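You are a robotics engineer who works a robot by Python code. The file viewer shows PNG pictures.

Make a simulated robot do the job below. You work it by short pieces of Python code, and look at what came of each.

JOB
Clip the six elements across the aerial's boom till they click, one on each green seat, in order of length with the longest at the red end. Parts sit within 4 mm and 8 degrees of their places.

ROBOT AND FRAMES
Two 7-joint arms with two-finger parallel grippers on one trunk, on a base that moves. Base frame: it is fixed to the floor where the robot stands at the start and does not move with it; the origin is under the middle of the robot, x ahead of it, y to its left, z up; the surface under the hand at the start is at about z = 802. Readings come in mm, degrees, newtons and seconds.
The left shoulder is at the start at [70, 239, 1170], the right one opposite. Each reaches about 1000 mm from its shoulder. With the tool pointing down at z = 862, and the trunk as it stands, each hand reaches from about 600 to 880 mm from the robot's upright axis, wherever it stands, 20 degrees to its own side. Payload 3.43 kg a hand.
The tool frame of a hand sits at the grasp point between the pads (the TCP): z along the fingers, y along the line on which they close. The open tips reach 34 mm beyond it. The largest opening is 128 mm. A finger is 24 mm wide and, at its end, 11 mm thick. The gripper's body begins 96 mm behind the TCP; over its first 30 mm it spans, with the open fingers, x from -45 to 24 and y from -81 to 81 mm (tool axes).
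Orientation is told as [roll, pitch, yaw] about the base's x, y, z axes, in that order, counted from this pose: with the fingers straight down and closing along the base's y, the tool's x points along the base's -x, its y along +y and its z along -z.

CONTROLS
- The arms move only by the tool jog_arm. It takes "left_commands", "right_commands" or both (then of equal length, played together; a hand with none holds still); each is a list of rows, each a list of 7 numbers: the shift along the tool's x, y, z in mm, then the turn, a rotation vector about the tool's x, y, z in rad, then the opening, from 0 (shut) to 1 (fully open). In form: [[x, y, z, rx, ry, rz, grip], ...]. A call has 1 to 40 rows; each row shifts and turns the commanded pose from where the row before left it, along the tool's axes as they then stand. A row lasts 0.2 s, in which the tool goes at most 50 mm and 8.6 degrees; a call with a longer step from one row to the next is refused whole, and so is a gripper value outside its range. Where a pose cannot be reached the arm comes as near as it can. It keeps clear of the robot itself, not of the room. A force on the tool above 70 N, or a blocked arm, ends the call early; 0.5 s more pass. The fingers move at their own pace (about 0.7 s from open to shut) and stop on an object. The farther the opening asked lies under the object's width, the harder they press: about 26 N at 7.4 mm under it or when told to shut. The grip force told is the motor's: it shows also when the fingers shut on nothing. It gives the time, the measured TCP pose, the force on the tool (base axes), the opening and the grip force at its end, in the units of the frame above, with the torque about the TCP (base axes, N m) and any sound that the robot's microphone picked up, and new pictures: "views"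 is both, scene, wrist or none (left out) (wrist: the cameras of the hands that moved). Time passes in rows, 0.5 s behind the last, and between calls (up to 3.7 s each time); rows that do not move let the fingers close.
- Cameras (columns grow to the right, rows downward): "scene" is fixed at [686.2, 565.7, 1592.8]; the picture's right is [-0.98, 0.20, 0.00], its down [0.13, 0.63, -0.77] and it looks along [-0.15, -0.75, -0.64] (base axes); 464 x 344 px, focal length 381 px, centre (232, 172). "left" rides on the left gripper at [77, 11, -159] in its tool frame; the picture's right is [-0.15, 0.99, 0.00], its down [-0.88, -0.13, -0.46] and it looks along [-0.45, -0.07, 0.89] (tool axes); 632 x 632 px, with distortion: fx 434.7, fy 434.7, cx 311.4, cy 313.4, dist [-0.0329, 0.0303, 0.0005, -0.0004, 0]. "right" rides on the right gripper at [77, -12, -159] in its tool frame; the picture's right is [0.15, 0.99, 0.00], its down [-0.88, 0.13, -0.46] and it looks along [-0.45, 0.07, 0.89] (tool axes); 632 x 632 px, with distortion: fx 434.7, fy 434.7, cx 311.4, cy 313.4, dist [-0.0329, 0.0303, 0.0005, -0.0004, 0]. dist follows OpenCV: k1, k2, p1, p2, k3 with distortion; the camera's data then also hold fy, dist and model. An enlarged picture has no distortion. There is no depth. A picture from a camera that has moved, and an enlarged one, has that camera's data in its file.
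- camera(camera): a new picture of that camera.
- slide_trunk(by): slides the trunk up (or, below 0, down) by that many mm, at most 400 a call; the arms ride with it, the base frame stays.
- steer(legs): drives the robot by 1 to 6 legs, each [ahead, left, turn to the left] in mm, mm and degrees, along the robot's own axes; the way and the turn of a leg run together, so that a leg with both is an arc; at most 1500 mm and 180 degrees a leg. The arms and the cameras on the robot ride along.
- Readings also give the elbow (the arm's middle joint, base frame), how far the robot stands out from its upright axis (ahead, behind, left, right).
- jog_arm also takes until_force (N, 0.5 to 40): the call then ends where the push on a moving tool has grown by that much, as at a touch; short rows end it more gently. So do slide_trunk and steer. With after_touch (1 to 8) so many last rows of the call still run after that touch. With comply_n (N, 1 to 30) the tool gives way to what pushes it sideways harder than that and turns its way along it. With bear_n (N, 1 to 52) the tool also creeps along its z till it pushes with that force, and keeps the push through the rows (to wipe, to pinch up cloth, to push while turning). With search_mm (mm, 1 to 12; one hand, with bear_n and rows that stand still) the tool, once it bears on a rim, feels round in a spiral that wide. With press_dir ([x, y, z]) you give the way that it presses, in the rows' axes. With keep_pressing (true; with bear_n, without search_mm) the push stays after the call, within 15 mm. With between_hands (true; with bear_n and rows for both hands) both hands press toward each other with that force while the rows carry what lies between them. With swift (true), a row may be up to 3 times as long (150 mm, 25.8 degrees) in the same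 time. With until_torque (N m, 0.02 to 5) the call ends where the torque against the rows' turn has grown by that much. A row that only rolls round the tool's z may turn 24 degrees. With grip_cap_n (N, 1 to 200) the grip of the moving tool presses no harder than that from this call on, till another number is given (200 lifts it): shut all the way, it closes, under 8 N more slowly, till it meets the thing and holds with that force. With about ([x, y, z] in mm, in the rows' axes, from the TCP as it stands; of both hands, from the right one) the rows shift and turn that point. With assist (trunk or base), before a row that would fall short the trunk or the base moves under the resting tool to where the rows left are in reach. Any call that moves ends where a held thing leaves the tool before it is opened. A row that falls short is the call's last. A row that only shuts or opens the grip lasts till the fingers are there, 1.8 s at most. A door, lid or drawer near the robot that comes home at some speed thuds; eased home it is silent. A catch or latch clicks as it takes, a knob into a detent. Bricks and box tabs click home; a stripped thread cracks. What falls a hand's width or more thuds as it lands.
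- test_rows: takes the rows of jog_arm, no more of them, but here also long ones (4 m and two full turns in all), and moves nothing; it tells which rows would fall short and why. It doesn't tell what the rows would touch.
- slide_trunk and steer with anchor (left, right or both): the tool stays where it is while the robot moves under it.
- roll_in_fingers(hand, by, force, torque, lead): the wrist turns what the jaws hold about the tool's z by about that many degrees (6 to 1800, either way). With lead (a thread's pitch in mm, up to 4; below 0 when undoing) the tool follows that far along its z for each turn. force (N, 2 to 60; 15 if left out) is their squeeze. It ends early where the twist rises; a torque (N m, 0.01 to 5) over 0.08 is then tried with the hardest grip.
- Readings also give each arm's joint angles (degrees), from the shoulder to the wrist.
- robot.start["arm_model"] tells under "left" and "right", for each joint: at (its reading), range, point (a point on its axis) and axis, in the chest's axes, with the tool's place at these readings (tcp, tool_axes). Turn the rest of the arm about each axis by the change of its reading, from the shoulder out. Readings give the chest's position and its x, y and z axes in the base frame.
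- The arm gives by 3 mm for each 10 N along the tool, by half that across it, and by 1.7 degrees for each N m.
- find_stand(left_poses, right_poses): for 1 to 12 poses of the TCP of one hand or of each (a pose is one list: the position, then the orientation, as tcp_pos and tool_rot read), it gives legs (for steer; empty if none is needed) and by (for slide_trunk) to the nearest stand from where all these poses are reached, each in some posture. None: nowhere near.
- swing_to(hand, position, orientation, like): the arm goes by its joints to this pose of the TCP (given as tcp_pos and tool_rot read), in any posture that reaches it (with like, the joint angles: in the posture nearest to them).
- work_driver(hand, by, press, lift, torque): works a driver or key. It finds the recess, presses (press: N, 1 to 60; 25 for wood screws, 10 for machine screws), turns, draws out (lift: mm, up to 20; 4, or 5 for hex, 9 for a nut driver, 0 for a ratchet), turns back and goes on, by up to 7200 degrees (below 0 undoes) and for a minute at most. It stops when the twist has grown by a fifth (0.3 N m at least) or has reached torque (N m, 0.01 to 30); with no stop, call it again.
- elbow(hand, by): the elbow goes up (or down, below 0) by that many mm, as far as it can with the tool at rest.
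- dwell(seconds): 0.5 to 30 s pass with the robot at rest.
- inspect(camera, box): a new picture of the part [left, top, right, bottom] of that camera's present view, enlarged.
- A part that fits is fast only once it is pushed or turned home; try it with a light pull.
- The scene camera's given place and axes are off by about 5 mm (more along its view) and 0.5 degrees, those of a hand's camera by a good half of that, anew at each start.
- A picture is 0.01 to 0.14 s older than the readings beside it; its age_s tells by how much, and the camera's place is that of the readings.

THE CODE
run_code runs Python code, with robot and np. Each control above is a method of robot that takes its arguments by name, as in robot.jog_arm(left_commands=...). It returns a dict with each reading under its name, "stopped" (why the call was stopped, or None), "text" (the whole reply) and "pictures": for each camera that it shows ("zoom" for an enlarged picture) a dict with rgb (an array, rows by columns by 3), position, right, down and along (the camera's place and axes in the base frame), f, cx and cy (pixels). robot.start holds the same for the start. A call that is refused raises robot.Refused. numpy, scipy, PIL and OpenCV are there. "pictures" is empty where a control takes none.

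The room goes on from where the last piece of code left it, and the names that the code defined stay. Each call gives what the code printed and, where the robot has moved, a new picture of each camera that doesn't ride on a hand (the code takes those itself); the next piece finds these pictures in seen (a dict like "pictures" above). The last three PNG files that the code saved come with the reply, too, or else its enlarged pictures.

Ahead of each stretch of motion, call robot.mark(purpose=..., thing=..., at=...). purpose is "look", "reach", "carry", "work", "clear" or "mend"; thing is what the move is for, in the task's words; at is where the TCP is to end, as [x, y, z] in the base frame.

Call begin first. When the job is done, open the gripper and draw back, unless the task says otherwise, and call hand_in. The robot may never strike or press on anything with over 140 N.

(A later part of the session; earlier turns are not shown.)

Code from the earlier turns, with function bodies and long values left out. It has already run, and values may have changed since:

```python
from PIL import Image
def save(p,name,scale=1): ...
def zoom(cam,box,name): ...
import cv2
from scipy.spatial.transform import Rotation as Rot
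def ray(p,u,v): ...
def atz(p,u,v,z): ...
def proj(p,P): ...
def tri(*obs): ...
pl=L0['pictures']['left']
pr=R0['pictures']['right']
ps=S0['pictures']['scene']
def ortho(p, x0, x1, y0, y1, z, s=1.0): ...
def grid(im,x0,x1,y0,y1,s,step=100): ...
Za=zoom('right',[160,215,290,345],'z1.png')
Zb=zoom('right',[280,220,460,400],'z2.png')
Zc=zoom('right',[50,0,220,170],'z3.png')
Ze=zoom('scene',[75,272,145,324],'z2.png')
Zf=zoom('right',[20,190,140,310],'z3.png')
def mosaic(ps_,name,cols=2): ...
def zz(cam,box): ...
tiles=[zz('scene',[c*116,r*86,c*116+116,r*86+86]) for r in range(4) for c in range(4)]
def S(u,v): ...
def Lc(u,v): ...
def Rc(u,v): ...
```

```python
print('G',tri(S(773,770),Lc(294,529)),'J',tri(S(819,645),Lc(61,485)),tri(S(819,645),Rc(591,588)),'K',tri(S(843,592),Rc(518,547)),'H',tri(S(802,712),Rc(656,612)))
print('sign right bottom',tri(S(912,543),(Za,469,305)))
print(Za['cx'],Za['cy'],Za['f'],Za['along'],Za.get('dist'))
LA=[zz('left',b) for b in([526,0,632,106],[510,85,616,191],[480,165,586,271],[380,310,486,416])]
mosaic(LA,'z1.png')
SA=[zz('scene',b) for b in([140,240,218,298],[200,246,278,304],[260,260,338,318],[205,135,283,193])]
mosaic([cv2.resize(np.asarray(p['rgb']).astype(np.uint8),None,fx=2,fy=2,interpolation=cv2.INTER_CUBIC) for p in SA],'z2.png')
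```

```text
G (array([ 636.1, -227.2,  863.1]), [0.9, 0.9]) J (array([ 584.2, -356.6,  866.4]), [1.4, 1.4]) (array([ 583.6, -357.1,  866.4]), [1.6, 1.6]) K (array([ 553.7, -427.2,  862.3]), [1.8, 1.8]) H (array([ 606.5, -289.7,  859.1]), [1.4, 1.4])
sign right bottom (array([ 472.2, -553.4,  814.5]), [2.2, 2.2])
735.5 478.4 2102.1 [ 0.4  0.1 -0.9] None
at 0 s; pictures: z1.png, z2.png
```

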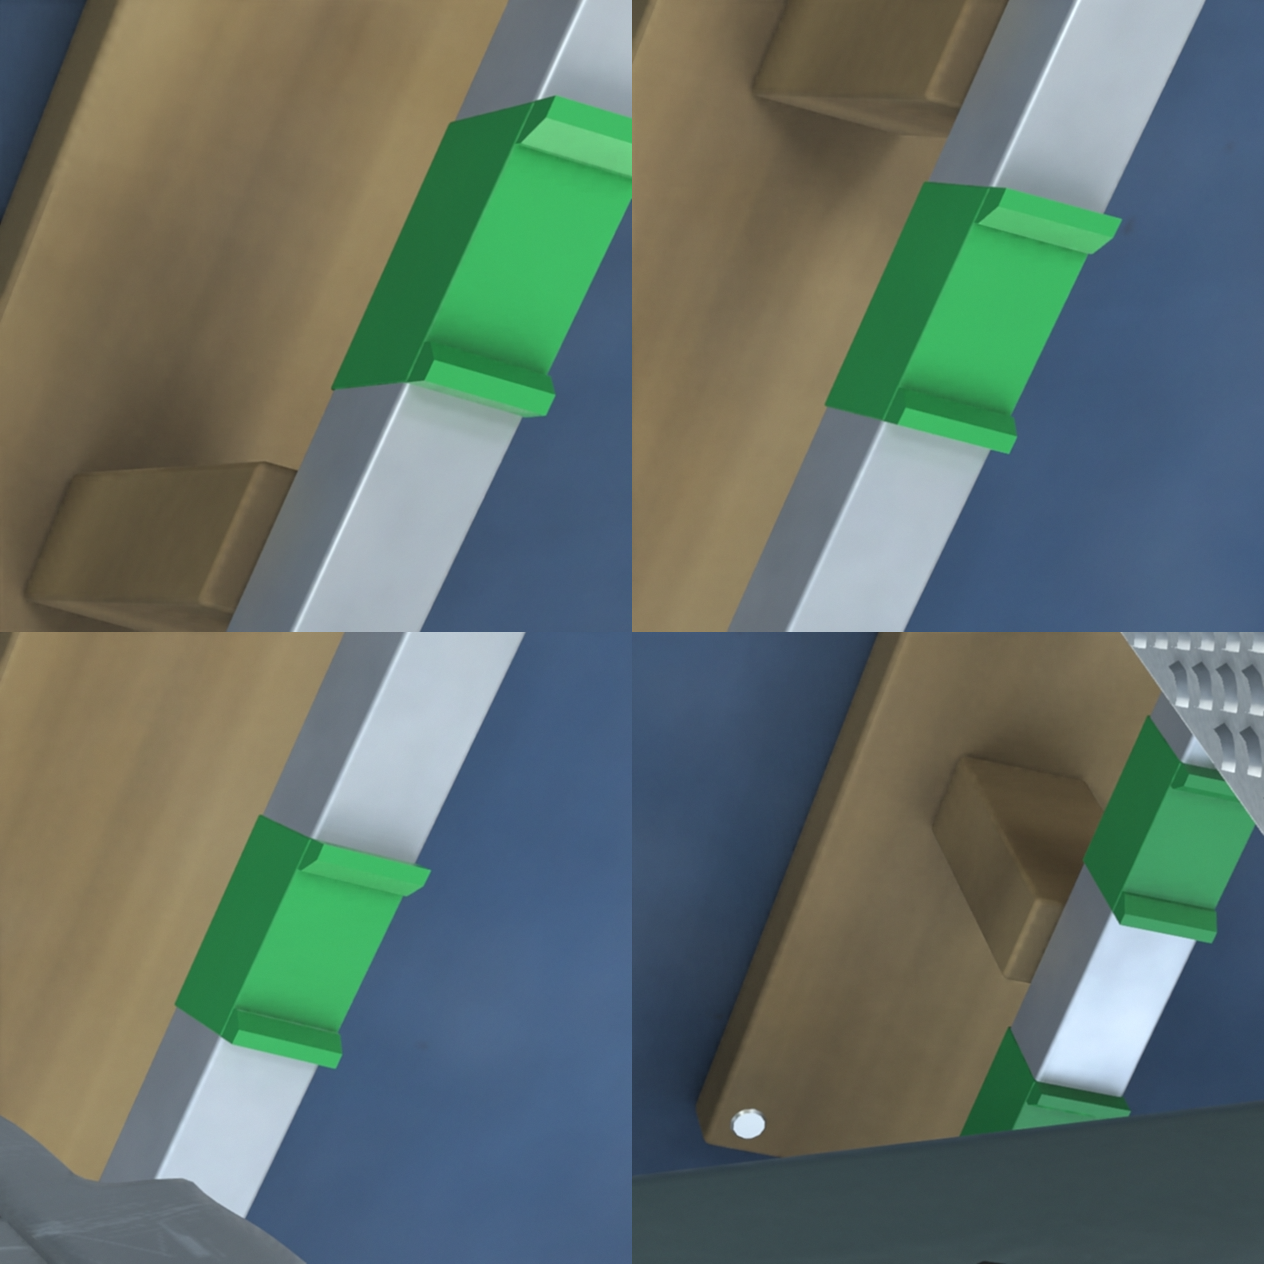

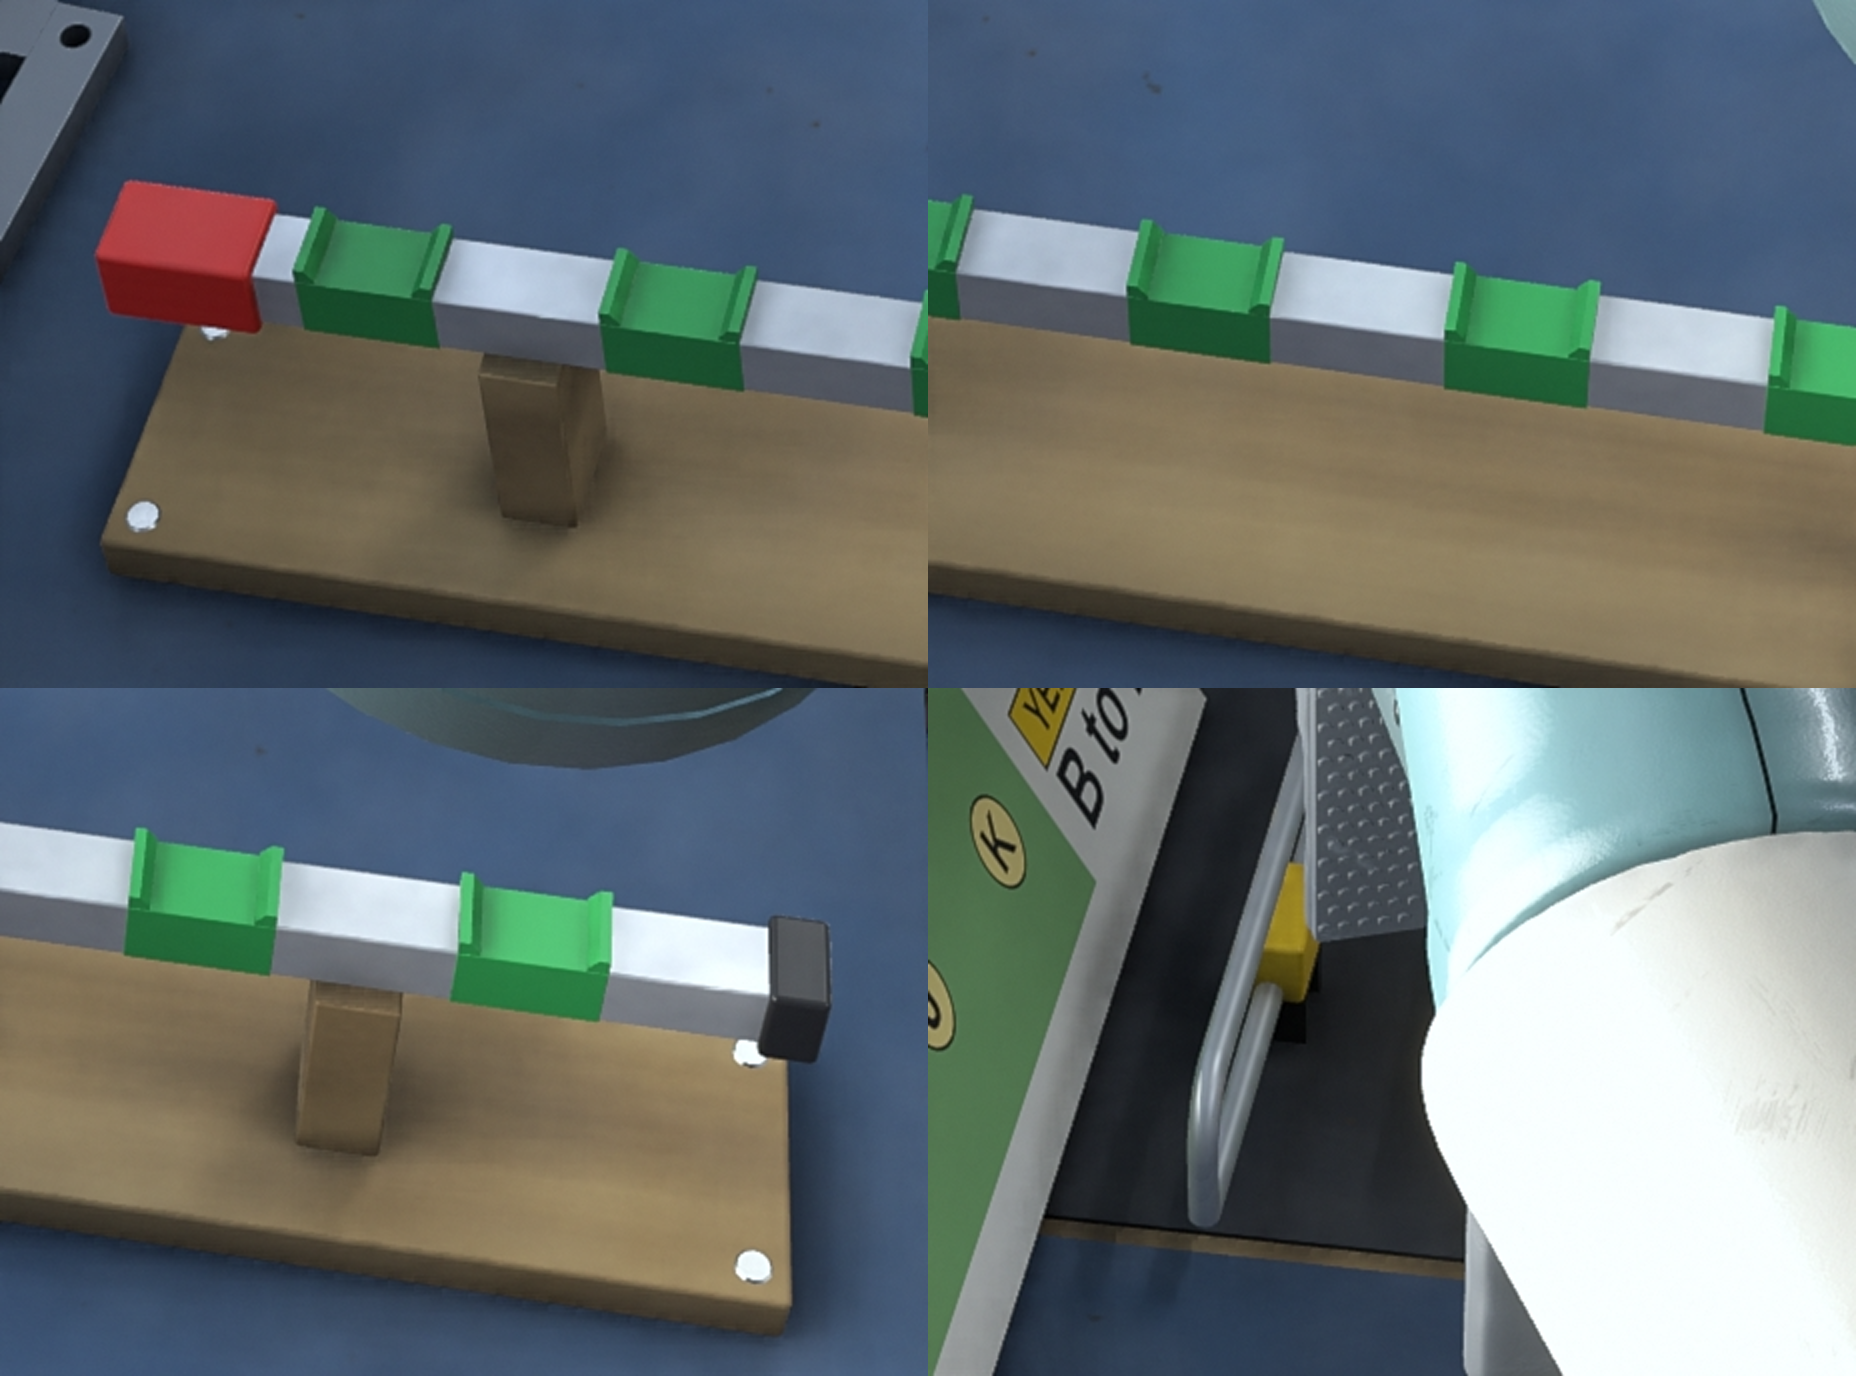

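```python
def ML(lst,u,v): 
    i=int(u//632)+2*int(v//632); return (lst[i],u%632,v%632)
def MS(lst,u,v):
    i=int(u//928)+2*int(v//688); return (lst[i],(u%928)/2,(v%688)/2)
pairs={'1n-':((556,96),(612,893)),'1f-':((425,378),(461,873)),'1f+':((546,415),(458,944)),
'2n-':((1003,188),(283,848)),'2n+':((1122,219),(278,918)),'2f-':((897,424),(136,828)),'2f+':((1009,453),(129,897)),
'3n-':((323,842),(1600,282)),'3n+':((431,870),(1591,349)),'3f-':((232,1042),(1455,263)),'3f+':((336,1068),(1445,330)),
'5f-':((1120,923),(616,249)),'5f+':((1213,942),(601,311))}
TH=np.radians(-21.5);U=np.array([np.cos(TH),np.sin(TH),0]);V=np.array([-np.sin(TH),np.cos(TH),0])
def uv(P): P=np.asarray(P);return np.array([P@U,P@V,P[2]])
def xy(u,v,z): return u*U+v*V+np.array([0,0,z])
for k,(a,b) in pairs.items():
    X,r=tri(ML(LA,*a),MS(SA,*b));print(k,X,uv(X),r)
for q in[(315,207),(294,269),(452,226),(433,289)]: print(uv(atz(*MS(SA,*q),880)))
for n,P in dict(G=[636.1,-227.2,863.1],J=[584,-357,866.4],K=[553.7,-427.2,862.3],c1=[626.3,-167,805.8],c2=[472.2,-553.4,814.5]).items(): print(n,uv(P))
def atv(p,a,b,v):
    o,d=ray(p,a,b);return uv(o+d*(v-o@V)/(d@V))
def atu(p,a,b,u):
    o,d=ray(p,a,b);return uv(o+d*(u-o@U)/(d@U))
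print('sign top',atv(*S(530,560),74),atv(*S(723,260),-342))
print('sign foot back',uv(atz(*S(543,855),804)))
print('table back',uv(atz(*S(466,905),802)),uv(atz(*S(305,1210),802)),'front',uv(atz(*S(1372,1370),802)),uv(atz(*S(1322,425),802)))
for z in(950,1000,1050,1100):print('pink sign',z,uv(atz(*S(140,1102),z)),)
print('mat border',uv(atz(*S(600,1345),802)))
```

```text
1n- [419.  112.2 877.7] [348.8 257.9 877.7] [3.2, 3.2]
1f- [444.4 102.2 877.6] [376.  258.  877.6] [2.6, 2.6]
1f+ [450.  116.5 877.1] [376.  273.3 877.1] [2.7, 2.7]
2n- [475.   90.  877.4] [409.  257.8 877.4] [2.5, 2.5]
2n+ [480.5 104.4 877.2] [408.8 273.3 877.2] [2.5, 2.5]
2f- [500.4  80.3 877.6] [436.1 258.1 877.6] [2.1, 2.1]
2f+ [505.9  94.5 877.2] [436.  273.3 877.2] [2.2, 2.2]
3n- [531.   68.4 877.4] [468.9 258.2 877.4] [1.7, 1.7]
3n+ [536.5  82.5 877.4] [468.9 273.4 877.4] [1.8, 1.8]
3f- [556.5  58.7 877.2] [496.3 258.5 877.2] [1.3, 1.3]
3f+ [561.9  72.8 877.1] [496.1 273.7 877.1] [1.6, 1.6]
5f- [669.1  15.3 876.4] [616.9 259.5 876.4] [0.3, 0.3]
5f+ [673.9  29.4 877. ] [616.2 274.3 877. ] [0.6, 0.6]
[675.7 262.8 880. ]
[675.2 277.5 880. ]
[648.3 262.5 880. ]
[647.7 277.4 880. ]
G [675.1  21.7 863.1]
J [ 674.2 -118.1  866.4]
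K [ 671.7 -194.5  862.3]
c1 [643.9  74.2 805.8]
c2 [ 642.2 -341.8  814.5]
sign top [ 799.7   74.  1063.9] [ 797.4 -342.  1072.1]
sign foot back [835.2  75.1 804. ]
table back [871.2 128.1 802. ] [867.7 365.2 802. ] front [268.4 354.  802. ] [ 273.6 -644.2  802. ]
pink sign 950 [895.5 401.4 950. ]
pink sign 1000 [ 859.4  430.7 1000. ]
pink sign 1050 [ 823.3  460.  1050. ]
pink sign 1100 [ 787.2  489.3 1100. ]
mat border [673.9 412.1 802. ]
at 0 s; pictures: none, as the robot has not moved
```

```python
def aty(p,a,b,y):
    o,d=ray(p,a,b);return o+d*(y-o[1])/d[1]
for y in(-70,-99): print(y,[aty(*S(*q),y)-[512.4,-99.5,1049.5] for q in[(908,432),(912,515),(1197,350),(1175,402),(916,240)]])
YB=68.7
def pose(P,yaw): return [float(P[0]),float(P[1]),float(P[2]),0,0,float(yaw)]
Lp=[pose(xy(781,373,859),YB),pose(xy(781,373,960),YB),pose(xy(362,266,913),YB)]
Rp=[pose(xy(662,266,913),YB),pose(xy(662,266,980),YB),pose(xy(422,266,913),YB),pose([474,-775,859],-20),pose([478,-598,859],-23),pose([505,-702,859],-34),pose([229,-690,859],-21),pose([480,-405,859],YB)]
for a in(dict(left_poses=Lp),dict(right_poses=Rp),dict(left_poses=Lp,right_poses=Rp)):
    print(robot.find_stand(**a))
```

```text
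-70 [array([ 54.9,  29.5, 166.9]), array([ 53.2,  29.5, 119. ]), array([-88.3,  29.5, 195.9]), array([-80.1,  29.5, 168.3]), array([ 50.5,  29.5, 263.6])]
-99 [array([ 49.5,   0.5, 149.8]), array([47.8,  0.5, 99.7]), array([-100.3,    0.5,  180. ]), array([-91.7,   0.5, 151.2]), array([ 44.8,   0.5, 250.9])]
{'stopped': None, 'text': 'legs: [[225.0, 225.0, 0.0], [0.0, 0.0, -15.0]]\nby: 0.0', 'legs': [[225.0, 225.0, 0.0], [0.0, 0.0, -15.0]], 'by': 0.0, 'pictures': {}}
{'stopped': None, 'text': 'legs: [[75.0, -75.0, 0.0], [0.0, 0.0, 15.0]]\nby: 100.0', 'legs': [[75.0, -75.0, 0.0], [0.0, 0.0, 15.0]], 'by': 100.0, 'pictures': {}}
{'stopped': None, 'text': 'legs: None\nby: None', 'legs': None, 'by': None, 'pictures': {}}
at 0 s; pictures: scene
```

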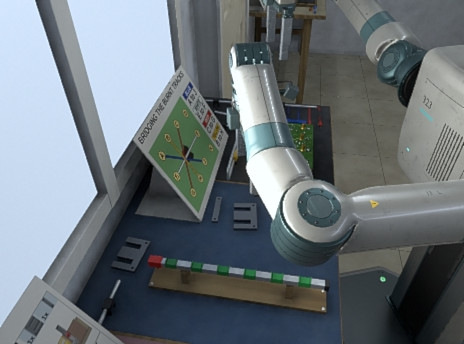

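```python
from scipy.optimize import least_squares
AM=robot.start['arm_model']
R0m=np.diag([-1.,1,-1])
def Rof(rpy): return Rot.from_euler('xyz',rpy,degrees=True).as_matrix()@R0m
def fk(h,q):
    m=AM[h];R=np.eye(3);t=np.zeros(3);pts=[]
    for i in range(7):
        a=np.array(m['axis'][i]);a=a/np.linalg.norm(a);p=np.array(m['point'][i])
        pts.append(R@p+t)
        Ri=Rot.from_rotvec(a*np.radians(q[i]-m['at'][i])).as_matrix()
        t=R@(p-Ri@p)+t;R=R@Ri
    return R@np.array(m['tcp'])+t,R@np.array(m['tool_axes']).T,pts
def ik(h,P,Rm,base=(0,0,0),dz=0,q0=None,n=6,marg=3):
    Rb=Rot.from_euler('z',base[2],degrees=True).as_matrix();c=np.array([base[0]+3.4,base[1]-2.1,1169.4+dz])
    Pc=Rb.T@(np.asarray(P)-c);Rc_=Rb.T@Rm
    rg=np.array(AM[h]['range']);lo,hi=rg[:,0]+marg,rg[:,1]-marg
    def f(q):
        p,R,_=fk(h,q);return np.r_[p-Pc,300*Rot.from_matrix(R@Rc_.T).as_rotvec(),0.3*((q-(lo+hi)/2)/((hi-lo)/2))**4]
    best=None;rs=np.random.RandomState(0)
    for k in range(n):
        s=np.clip(q0 if(k==0 and q0 is not None) else (AM[h]['at'] if k==0 else rs.uniform(lo,hi)),lo+.1,hi-.1)
        r=least_squares(f,s,bounds=(lo,hi),max_nfev=40)
        e=np.linalg.norm(r.fun[:6])
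        if best is None or e<best[0]-.1: best=(e,r.x,Rb@fk(h,r.x)[2][3]+c)
        if e<.5:break
    return best
import time;t=time.time()
for dz in(0,100):
  for h,PP in(('left',Lp),('right',Rp)):
    for p in PP:
        e,q,el=ik(h,p[:3],Rof(p[3:]),dz=dz,n=2);print(dz,h,np.array(p),round(e,1),q,el)
print(time.time()-t)
for h,PP in(('left',Lp),('right',Rp)):
    for p in PP: print(h,np.array(p),robot.find_stand(**{h+'_poses':[p]})['text'].replace('\n',' '))
```

```text
0 left [863.4  60.8 859.    0.    0.   68.7] 38.7 [ 83.4  -8.4 -79.1   9.9  76.7 -81.3  86.9] [ 487.1  145.8 1129. ]
0 left [863.4  60.8 960.    0.    0.   68.7] 36.3 [ 91.   -8.4 -80.9   9.9  80.9 -88.5  86.9] [ 488.7  145.4 1183.4]
0 left [434.3 114.8 913.    0.    0.   68.7] 0.0 [ 86.9  34.  -90.4 131.   86.9 -90.2 165.6] [ 442.6  452.8 1149.8]
0 right [713.4   4.9 913.    0.    0.   68.7] 72.7 [  96.    10.6 -104.2   81.9  -90.    76.  -169. ] [ 495.1 -286.1 1208.8]
0 right [713.4   4.9 980.    0.    0.   68.7] 76.6 [  96.7   11.6  -94.7   82.1  -90.    85.5 -169. ] [ 493.2 -292.7 1219. ]
0 right [490.1  92.8 913.    0.    0.   68.7] 0.0 [ 106.5    1.3 -112.4  102.2  -77.1   65.6 -153.9] [ 484.3 -218.3 1281.4]
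0 right [ 474. -775.  859.    0.    0.  -20.] 17.7 [  76.8   83.   -87.4   72.   -90.    79.2 -169. ] [ 152.3 -660.1 1153.9]
0 right [ 478. -598.  859.    0.    0.  -23.] 0.0 [  29.7   78.5  -31.4   99.4  -99.8   90.6 -141.8] [ 144.7 -655.4 1097. ]
0 right [ 505. -702.  859.    0.    0.  -34.] 0.0 [  44.9   76.9  -44.3   77.5  -99.2   89.4 -149.2] [ 170.8 -651.  1103.5]
0 right [ 229. -690.  859.    0.    0.  -21.] 0.0 [  31.6  117.9  -74.5  112.7  -78.4   46.2 -165.1] [ -13.8 -631.6 1323.1]
0 right [ 480.  -405.   859.     0.     0.    68.7] 0.0 [111.7 -16.4 130.8 119.5  86.1  50.7  17.3] [ 465.5 -141.4 1306.4]
100 left [863.4  60.8 859.    0.    0.   68.7] 51.1 [ 76.1  -8.1 -79.    9.9  74.2 -73.   87. ] [ 478.9  147.6 1176.1]
100 left [863.4  60.8 960.    0.    0.   68.7] 38.6 [ 83.5  -8.4 -79.1   9.9  76.7 -81.4  86.9] [ 487.1  145.8 1229.5]
100 left [434.3 114.8 913.    0.    0.   68.7] 0.0 [  57.7   32.4  -73.4  127.8   67.3 -104.7  157.2] [ 395.6  442.6 1075.8]
100 right [713.4   4.9 913.    0.    0.   68.7] 69.2 [  93.7    7.2 -117.2   79.   -90.    62.4 -169. ] [ 498.5 -263.3 1284.6]
100 right [713.4   4.9 980.    0.    0.   68.7] 71.2 [  95.5    9.6 -108.7   81.3  -90.    71.3 -169. ] [ 496.2 -280.  1302.4]
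100 right [490.1  92.8 913.    0.    0.   68.7] 0.0 [  97.4   -0.9 -118.3   99.4  -86.5   60.7 -151.2] [ 496.  -203.5 1311.8]
100 right [ 474. -775.  859.    0.    0.  -20.] 22.2 [  58.8   79.   -80.4   67.9  -90.    67.7 -169. ] [ 169.8 -653.3 1217.8]
100 right [ 478. -598.  859.    0.    0.  -23.] 0.0 [  25.    74.5  -37.4   94.5 -104.9   80.  -143.1] [ 150.  -646.6 1161.5]
100 right [ 505. -702.  859.    0.    0.  -34.] 0.0 [  31.8   70.5  -36.5   72.  -104.7   82.3 -151.9] [ 177.6 -636.3 1148.4]
100 right [ 229. -690.  859.    0.    0.  -21.] 0.0 [ -53.8   55.3   49.4  107.7 -111.5   87.5 -168.3] [ -97.4 -605.6 1121.8]
100 right [ 480.  -405.   859.     0.     0.    68.7] 0.0 [ 97.7 -16.4 130.8 114.3  99.8  52.   12.8] [ 486.6 -141.3 1306.6]
2.8004937171936035
left [863.4  60.8 859.    0.    0.   68.7] legs: [[225.0, 0.0, 0.0]] by: 0.0
left [863.4  60.8 960.    0.    0.   68.7] legs: [[225.0, 0.0, 0.0]] by: 0.0
left [434.3 114.8 913.    0.    0.   68.7] legs: [] by: 0.0
right [713.4   4.9 913.    0.    0.   68.7] legs: [[75.0, 75.0, 0.0]] by: 0.0
right [713.4   4.9 980.    0.    0.   68.7] legs: [[75.0, 75.0, 0.0]] by: 0.0
right [490.1  92.8 913.    0.    0.   68.7] legs: [] by: 200.0
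right [ 474. -775.  859.    0.    0.  -20.] legs: [[0.0, -75.0, 0.0]] by: 0.0
right [ 478. -598.  859.    0.    0.  -23.] legs: [] by: 0.0
right [ 505. -702.  859.    0.    0.  -34.] legs: [[0.0, -75.0, 0.0]] by: 0.0
right [ 229. -690.  859.    0.    0.  -21.] legs: [] by: 0.0
right [ 480.  -405.   859.     0.     0.    68.7] legs: [] by: 0.0
at 0 s; pictures: scene
```

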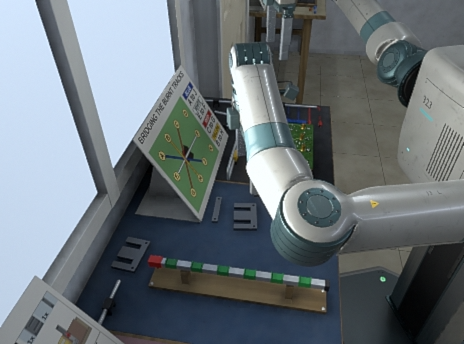

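```python
YR=YB-180
Lp=[pose(xy(781,373,859),YB),pose(xy(362,266,913),YB),pose(xy(362,266,970),YB)]
Rp=[pose(xy(662,266,913),YR),pose(xy(422,266,913),YR),pose([474,-775,859],-20),pose([474,-775,950],-20),pose([478,-598,859],-23),pose([505,-702,859],-34),pose([229,-690,859],-21),pose([480,-405,859],YR)]
for base in((85,-60,0),(80,-100,0)):
 for dz in(0,80):
  print(base,dz)
  for h,PP in(('left',Lp),('right',Rp)):
    for p in PP:
        q0=[70,50,-80,100,-90,80,-150 if p[5]>-60 else 0] if h=='right' else None
        e,q,el=ik(h,p[:3],Rof(p[3:]),base=base,dz=dz,n=1,q0=q0);print('  ',h,np.array(p)[[0,1,2,5]],round(e,1),q,el)
for z in(200,300):print(atz(*S(1552,1185),z),atz(*S(1362,1105),z),atz(*S(1520,1065),z))
```

```text
(85, -60, 0) 0
   left [863.4  60.8 859.   68.7] 0.0 [ 81.2  12.2 -83.1  49.8  80.2 -88.5 106. ] [ 576.2  238.8 1109.4]
   left [434.3 114.8 913.   68.7] 32.1 [ 77.   41.5 -79.6 141.   89.2 -99.  167.6] [ 489.7  439.8 1098.6]
   left [434.3 114.8 970.   68.7] 31.0 [ 125.    35.3 -124.1  141.   104.2  -62.   161.3] [ 464.1  405.8 1364.4]
   right [ 713.4    4.9  913.  -111.3] 0.0 [ 93.8   5.  -99.6  78.5 -84.2  81.6   4.1] [ 583.7 -304.1 1194.9]
   right [ 490.1   92.8  913.  -111.3] 0.0 [ 95.3  -5.  -98.3 106.4 -87.2  79.9  42. ] [ 577.2 -229.  1206.4]
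   right [ 474. -775.  859.  -20.] 0.0 [  56.6   95.5  -72.6   92.9  -87.5   74.2 -162.5] [ 151.5 -728.2 1185.3]
   right [ 474. -775.  950.  -20.] 0.0 [  79.2   96.6  -78.7   94.   -88.6   90.7 -162.4] [ 139.1 -728.  1180.9]
   right [ 478. -598.  859.  -23.] 0.0 [  48.3   91.9  -62.5  119.9  -95.9   77.2 -128.1] [ 175.7 -727.9 1173.1]
   right [ 505. -702.  859.  -34.] 0.0 [  49.7   91.7  -63.   101.5  -91.4   76.9 -135.8] [ 176.8 -727.9 1172.3]
   right [ 229. -690.  859.  -21.] 0.0 [  45.3  126.8  -90.4  127.5  -90.8   45.2 -158.1] [  -9.8 -661.  1332.7]
   right [ 480.  -405.   859.  -111.3] 0.0 [  80.2   72.1  -94.1  137.2 -101.7   83.1   -2.8] [ 314.9 -696.4 1142. ]
(85, -60, 0) 80
   left [863.4  60.8 859.   68.7] 0.0 [ 74.5   9.7 -81.   43.8  74.9 -83.6 102.5] [ 568.7  220.2 1141.3]
   left [434.3 114.8 913.   68.7] 19.6 [ 71.5  42.8 -91.1 141.   73.3 -92.3 166.8] [ 474.   447.  1142.2]
   left [434.3 114.8 970.   68.7] 30.2 [ 73.6  41.8 -80.8 141.   84.6 -98.7 166.8] [ 483.7  441.2 1158.4]
   right [ 713.4    4.9  913.  -111.3] 0.0 [ 83.6   4.8 -96.5  76.4 -94.4  81.6   3.6] [ 581.5 -302.3 1200.4]
   right [ 490.1   92.8  913.  -111.3] 0.0 [  84.8   -5.1 -101.1  104.4  -97.6   80.8   41.9] [ 576.4 -229.1 1206.9]
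   right [ 474. -775.  859.  -20.] 0.0 [  40.    91.7  -67.2   89.2  -88.    63.  -162.8] [ 175.4 -727.9 1246.6]
   right [ 474. -775.  950.  -20.] 0.0 [  57.3   95.9  -71.7   93.2  -87.4   75.8 -162.5] [ 149.1 -728.1 1267.3]
   right [ 478. -598.  859.  -23.] 0.0 [  41.9   88.   -67.2  116.1 -102.9   68.2 -126.9] [ 194.1 -726.  1226.8]
   right [ 505. -702.  859.  -34.] 0.0 [  42.6   88.   -66.    97.8  -94.8   67.2 -135.6] [ 194.9 -725.9 1227.7]
   right [ 229. -690.  859.  -21.] 0.0 [  33.3  117.1  -94.2  123.5 -102.7   30.5 -146.4] [  61.3 -694.7 1388.6]
   right [ 480.  -405.   859.  -111.3] 0.0 [  64.4   69.8  -90.1  132.8 -113.    78.5   -3.4] [ 315.9 -689.8 1174.6]
(80, -100, 0) 0
   left [863.4  60.8 859.   68.7] 0.0 [ 79.9  15.3 -79.3  50.1  77.4 -90.  102.6] [ 566.2  222.  1102.2]
   left [434.3 114.8 913.   68.7] 33.2 [ 84.   50.1 -87.8 141.   89.8 -91.9 159.6] [ 448.1  447.9 1139.7]
   left [434.3 114.8 970.   68.7] 32.1 [ 123.5   44.6 -123.2  141.   103.2  -67.8  154.7] [ 429.4  421.9 1333.8]
   right [ 713.4    4.9  913.  -111.3] 0.0 [ 93.1  -0.6 -98.8  71.7 -84.1  82.5   2.9] [ 577.4 -302.1 1189.6]
   right [ 490.1   92.8  913.  -111.3] 0.0 [ 94.3  -9.9 -97.2  99.2 -87.   81.3  39.9] [ 565.3 -233.2 1198.3]
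   right [ 474. -775.  859.  -20.] 0.0 [  55.4   95.3  -71.1   99.5  -89.4   74.4 -155.4] [ 148.2 -768.2 1185.4]
   right [ 474. -775.  950.  -20.] 0.0 [  78.1   96.3  -77.5  100.6  -88.4   90.6 -155.6] [ 135.9 -768.1 1181.6]
   right [ 478. -598.  859.  -23.] 0.0 [  55.    88.4  -67.7  123.9  -97.7   80.  -121. ] [ 191.4 -766.2 1157.6]
   right [ 505. -702.  859.  -34.] 0.0 [  27.2   90.2  -39.6  106.9  -93.3   78.1 -128.9] [ 180.9 -767.3 1166.1]
   right [ 229. -690.  859.  -21.] 0.0 [  47.9  126.4  -90.7  134.2  -97.3   48.  -148.6] [ -20.1 -702.6 1323.4]
   right [ 480.  -405.   859.  -111.3] 0.0 [  81.5   65.6  -95.5  138.1 -102.1   83.8    4.6] [ 353.5 -715.7 1138.3]
(80, -100, 0) 80
   left [863.4  60.8 859.   68.7] 0.0 [ 74.6  13.  -81.   44.1  75.6 -83.2  99.5] [ 561.   204.5 1142.7]
   left [434.3 114.8 913.   68.7] 20.7 [ 68.4  50.4 -86.9 141.   73.3 -92.4 158.7] [ 428.   449.2 1141.3]
   left [434.3 114.8 970.   68.7] 31.3 [  56.    45.3  -58.5  141.    83.3 -112.   157.3] [ 426.1  424.6 1084. ]
   right [ 713.4    4.9  913.  -111.3] 0.0 [ 84.6  -1.1 -98.4  69.5 -92.   80.3   2.4] [ 575.3 -298.4 1206.8]
   right [ 490.1   92.8  913.  -111.3] 0.0 [  83.8  -10.  -100.    97.2  -97.1   81.8   39.5] [ 563.3 -233.2 1201.2]
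   right [ 474. -775.  859.  -20.] 0.0 [  35.8   91.6  -62.7   95.8  -91.3   63.3 -155.1] [ 171.8 -767.8 1246.7]
   right [ 474. -775.  950.  -20.] 0.0 [  56.8   95.7  -70.7   99.8  -89.1   76.  -155.5] [ 145.7 -768.1 1267. ]
   right [ 478. -598.  859.  -23.] 0.0 [  49.    85.   -73.6  120.  -105.5   70.8 -119.9] [ 207.7 -762.9 1213.7]
   right [ 505. -702.  859.  -34.] 0.0 [  46.6   86.7  -69.4  103.2  -97.6   68.6 -128.5] [ 197.9 -764.8 1222. ]
   right [ 229. -690.  859.  -21.] 0.0 [  29.4  116.2  -91.5  129.9 -114.2   31.2 -132. ] [  70.2 -737.3 1389.8]
   right [ 480.  -405.   859.  -111.3] 0.0 [  65.9   63.9  -91.6  133.6 -113.7   80.7    3.1] [ 348.6 -709.3 1162.2]
[-115.7 -167.8  200. ] [  35.4 -297.   200. ] [-156.5 -311.   200. ]
[ -58.2 -115.1  300. ] [  82.2 -235.1  300. ] [ -96.  -248.1  300. ]
at 0 s; pictures: none, as the robot has not moved
```

```python
Lp=[pose(xy(781,373,859),YB),pose(xy(362,266,913),YB),pose(xy(362,266,950),YB)]
for base in((80,-70,0),):
 for dz in(0,150,190):
  print(base,dz)
  for h,PP in(('left',Lp),('right',Rp)):
    for p in PP:
        if dz==0 and h=='right':continue
        q0=[70,50,-80,100,-90,80,-150 if p[5]>-60 else 0] if h=='right' else None
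        e,q,el=ik(h,p[:3],Rof(p[3:]),base=base,dz=dz,n=1,q0=q0);print('  ',h,np.array(p)[[0,1,2,5]],round(e,1),q,el)
def rows_between(P0,Ra,P1,Rb,g,n=1):
    rows=[];rv=Rot.from_matrix(Ra.T@Rb).as_rotvec();R=Ra
    for i in range(n):
        rows.append([*map(float,R.T@((np.asarray(P1)-P0)/n)),*map(float,rv/n),g]);R=R@Rot.from_rotvec(rv/n).as_matrix()
    return rows
st=robot.start
r=robot.test_rows(left_commands=rows_between(np.array(st['left_tcp_pos']),Rof(st['left_tool_rot']),xy(781,373,859)-[80,-70,0],Rof([0,0,YB]),1.,4));print(r)
```

```text
(80, -70, 0) 0
   left [863.4  60.8 859.   68.7] 0.0 [ 80.9  12.3 -81.8  48.3  79.2 -88.9 104.2] [ 570.8  229.9 1107.7]
   left [434.3 114.8 913.   68.7] 29.9 [ 81.5  44.1 -84.9 141.   89.3 -94.6 165.4] [ 477.   444.9 1124. ]
   left [434.3 114.8 950.   68.7] 30.1 [ 116.3   39.8 -118.3  141.    98.8  -68.5  162.5] [ 468.   422.4 1309.8]
(80, -70, 0) 150
   left [863.4  60.8 859.   68.7] 0.0 [ 70.3   4.9 -81.   30.2  73.7 -76.9  94.4] [ 556.3  174.  1180.4]
   left [434.3 114.8 913.   68.7] 0.0 [ 51.7  45.2 -81.3 139.7  58.3 -97.5 159. ] [ 408.3  450.8 1121.9]
   left [434.3 114.8 950.   68.7] 7.7 [ 63.7  45.3 -88.5 141.   66.  -93.6 163.5] [ 441.9  451.1 1176.6]
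   right [ 713.4    4.9  913.  -111.3] 0.0 [ 78.1   1.8 -99.   69.6 -97.9  77.1   0.9] [ 569.  -290.5 1228.3]
   right [ 490.1   92.8  913.  -111.3] 0.0 [  75.6   -5.9 -102.7   98.4 -105.9   81.2   38.4] [ 557.8 -233.  1209.4]
   right [ 474. -775.  859.  -20.] 0.0 [  34.9   86.1  -68.2   85.1  -90.4   56.7 -161.6] [ 193.8 -734.2 1279.8]
   right [ 474. -775.  950.  -20.] 0.0 [  39.8   92.6  -64.2   91.7  -88.4   65.8 -160.8] [ 167.  -738.1 1323. ]
   right [ 478. -598.  859.  -23.] 0.0 [  44.4   82.5  -77.9  111.2 -108.6   61.7 -124.3] [ 216.2 -729.5 1263.8]
   right [ 505. -702.  859.  -34.] 0.0 [  43.3   82.8  -74.    93.5  -97.9   60.2 -134.1] [ 214.6 -730.  1266.1]
   right [ 229. -690.  859.  -21.] 0.0 [  23.9  107.3  -93.4  119.3 -119.1   24.1 -128.7] [ 108.6 -727.2 1408.8]
   right [ 480.  -405.   859.  -111.3] 0.0 [  54.4   65.2  -88.6  126.4 -120.9   74.6   -3.4] [ 320.9 -684.2 1200.5]
(80, -70, 0) 190
   left [863.4  60.8 859.   68.7] 0.7 [ 68.4  -3.9 -76.4  10.   71.2 -71.5  83. ] [ 548.6  109.3 1211.5]
   left [434.3 114.8 913.   68.7] 0.0 [ 44.7  44.8 -79.5 135.9  52.1 -96.4 154.6] [ 384.4  448.7 1131.5]
   left [434.3 114.8 950.   68.7] 0.0 [ 51.8  45.2 -81.9 139.4  57.9 -97.  159. ] [ 408.2  451.1 1162.2]
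   right [ 713.4    4.9  913.  -111.3] 0.0 [  73.8    0.9  -98.3   66.  -101.5   75.8   -1. ] [ 560.7 -283.6 1237.7]
   right [ 490.1   92.8  913.  -111.3] 0.0 [  66.5   -5.   -99.1   95.4 -113.8   85.6   34.4] [ 537.1 -239.9 1188. ]
   right [ 474. -775.  859.  -20.] 0.0 [  32.8   82.6  -69.3   81.   -90.9   53.4 -162.6] [ 205.9 -729.8 1296.1]
   right [ 474. -775.  950.  -20.] 0.0 [  16.7   90.   -45.3   89.2  -89.4   61.6 -161. ] [ 178.5 -737.2 1346. ]
   right [ 478. -598.  859.  -23.] 0.0 [  43.8   79.5  -81.8  107.2 -110.9   57.5 -123.8] [ 229.1 -724.4 1285.8]
   right [ 505. -702.  859.  -34.] 0.0 [  41.6   79.7  -76.3   89.5  -98.7   56.2 -134.6] [ 227.2 -724.9 1286.5]
   right [ 229. -690.  859.  -21.] 0.0 [  20.1  102.   -92.9  115.3 -126.3   21.8 -121.3] [ 128.4 -734.4 1414.8]
   right [ 480.  -405.   859.  -111.3] 0.0 [  49.    63.1  -87.5  122.2 -124.7   72.    -4.4] [ 319.3 -676.5 1216.9]
{'stopped': None, 'text': 'every row is in reach', 'every row is in reach': '', 'pictures': {}}
at 0 s; pictures: scene
```

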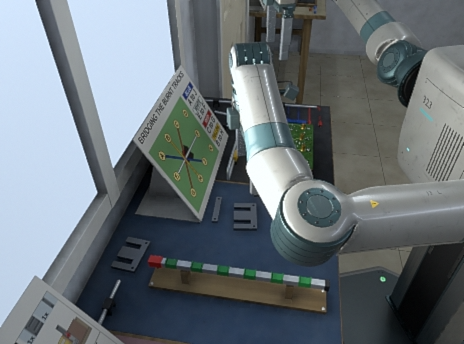

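```python
robot.mark(purpose='reach',thing='shortest element',at=[592,-170,1050])
st=robot.steer(legs=[[78,-70,0]]);print(st['text'])
pl1=robot.camera(camera='left')['pictures']['left'];pr1=robot.camera(camera='right')['pictures']['right']
save(pl1,'l.png',1.5);save(pr1,'r.png',1.5)
```

```text
clock: 2.0
left_tcp_pos: [590.2, -170.8, 1049.6]
left_tool_rot: [0.2, 0.0, 0.1]
left_force: [0.4, 0.1, -0.1]
left_wrist_torque: [0.01, 0.05, 0.02]
left_opening: 128.1
left_finger_force: 0.1
left_joint angles: [90.8, 2.1, -72.4, 95.6, 92.5, -107.5, 94.0]
left_elbow: [575.2, 154.8, 1187.4]
right_tcp_pos: [406.6, -576.2, 1166.2]
right_tool_rot: [0.1, 0.2, 0.1]
right_force: [0.1, 0.4, -0.3]
right_wrist_torque: [-0.03, -0.03, -0.04]
right_opening: 127.9
right_finger_force: 0.0
right_joint angles: [24.6, 100.7, 9.6, 122.1, -61.6, 112.6, -143.6]
right_elbow: [142.6, -729.3, 1258.5]
trunk travel left (down, up): [-650.0, 290.0]
robot x, y, heading: [74.9, -73.2, -0.0]
stands out: [581.0, 299.0, 306.0, 742.0]
chest position: [80.1, -73.5, 1169.6]
chest axes: [[1.0, 0.0002, -0.003], [-0.0001, 1.0, 0.0022], [0.003, -0.0022, 1.0]]
at 2 s; pictures: scene, l.png, r.png
```

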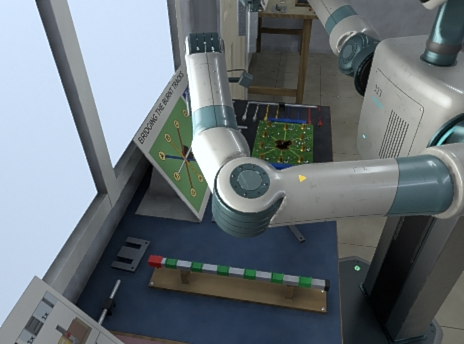

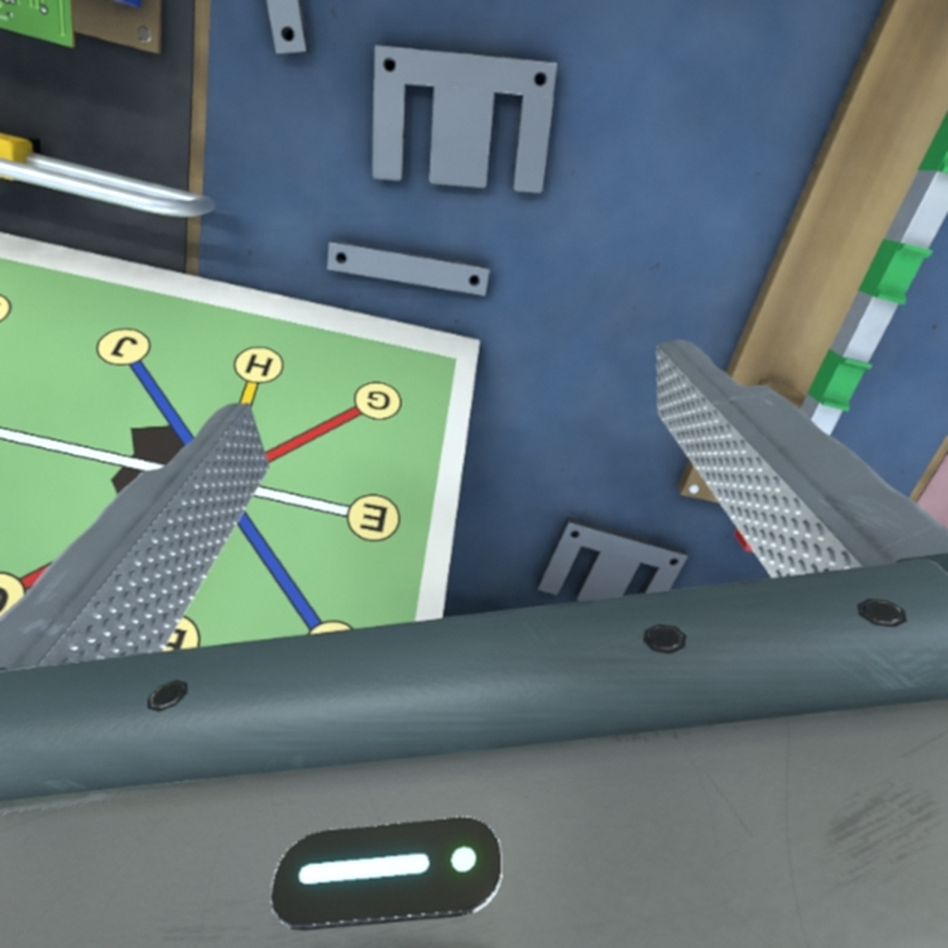

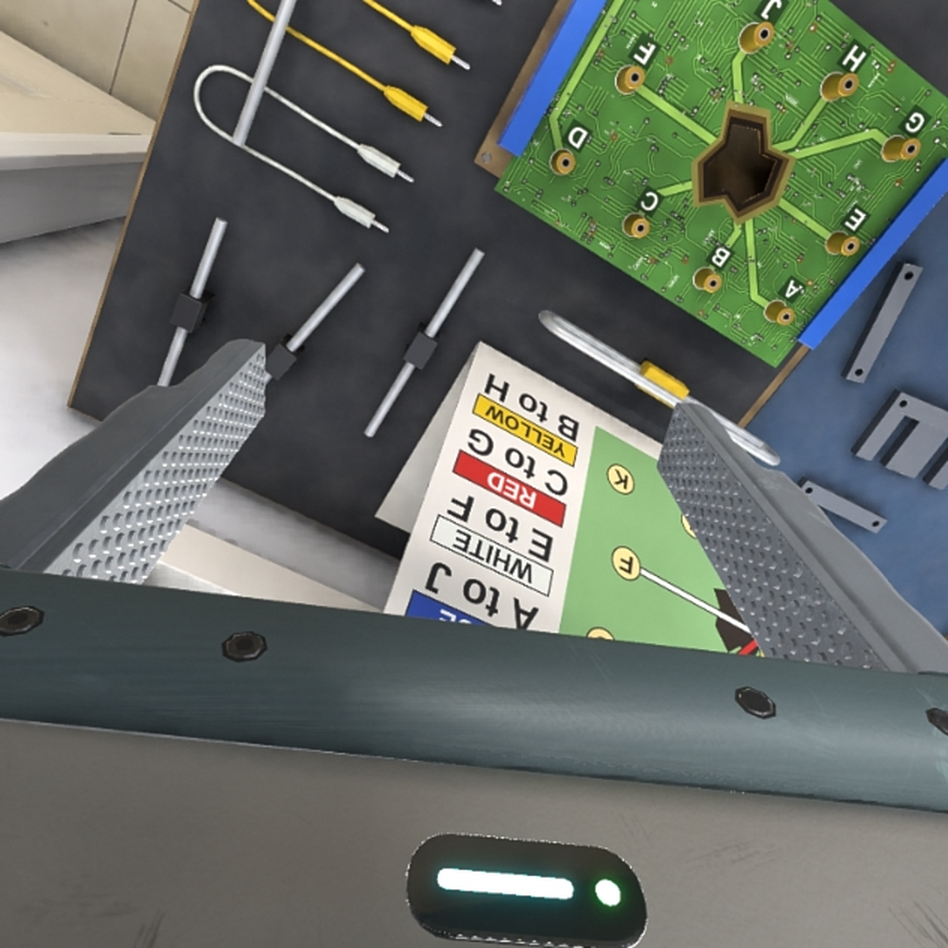

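```python
RB=[zz('right',b) for b in([215,160,350,295],[145,160,251,266],[70,140,190,260],[355,175,525,345])]
def gam(p,g=.6): return (255*(np.asarray(p['rgb'])/255.)**g).astype(np.uint8)
mosaic([gam(p) for p in RB],'z1.png')
SB=[zz('scene',b) for b in([240,80,325,143],[75,272,145,324])]
mosaic([cv2.resize(gam(p),None,fx=2,fy=2,interpolation=cv2.INTER_CUBIC) for p in SB],'z2.png')
mosaic([gam(p) for p in (Za,Zf,Zc,Zb)],'z3.png')
```

```text
at 2 s; pictures: z1.png, z2.png, z3.png
```

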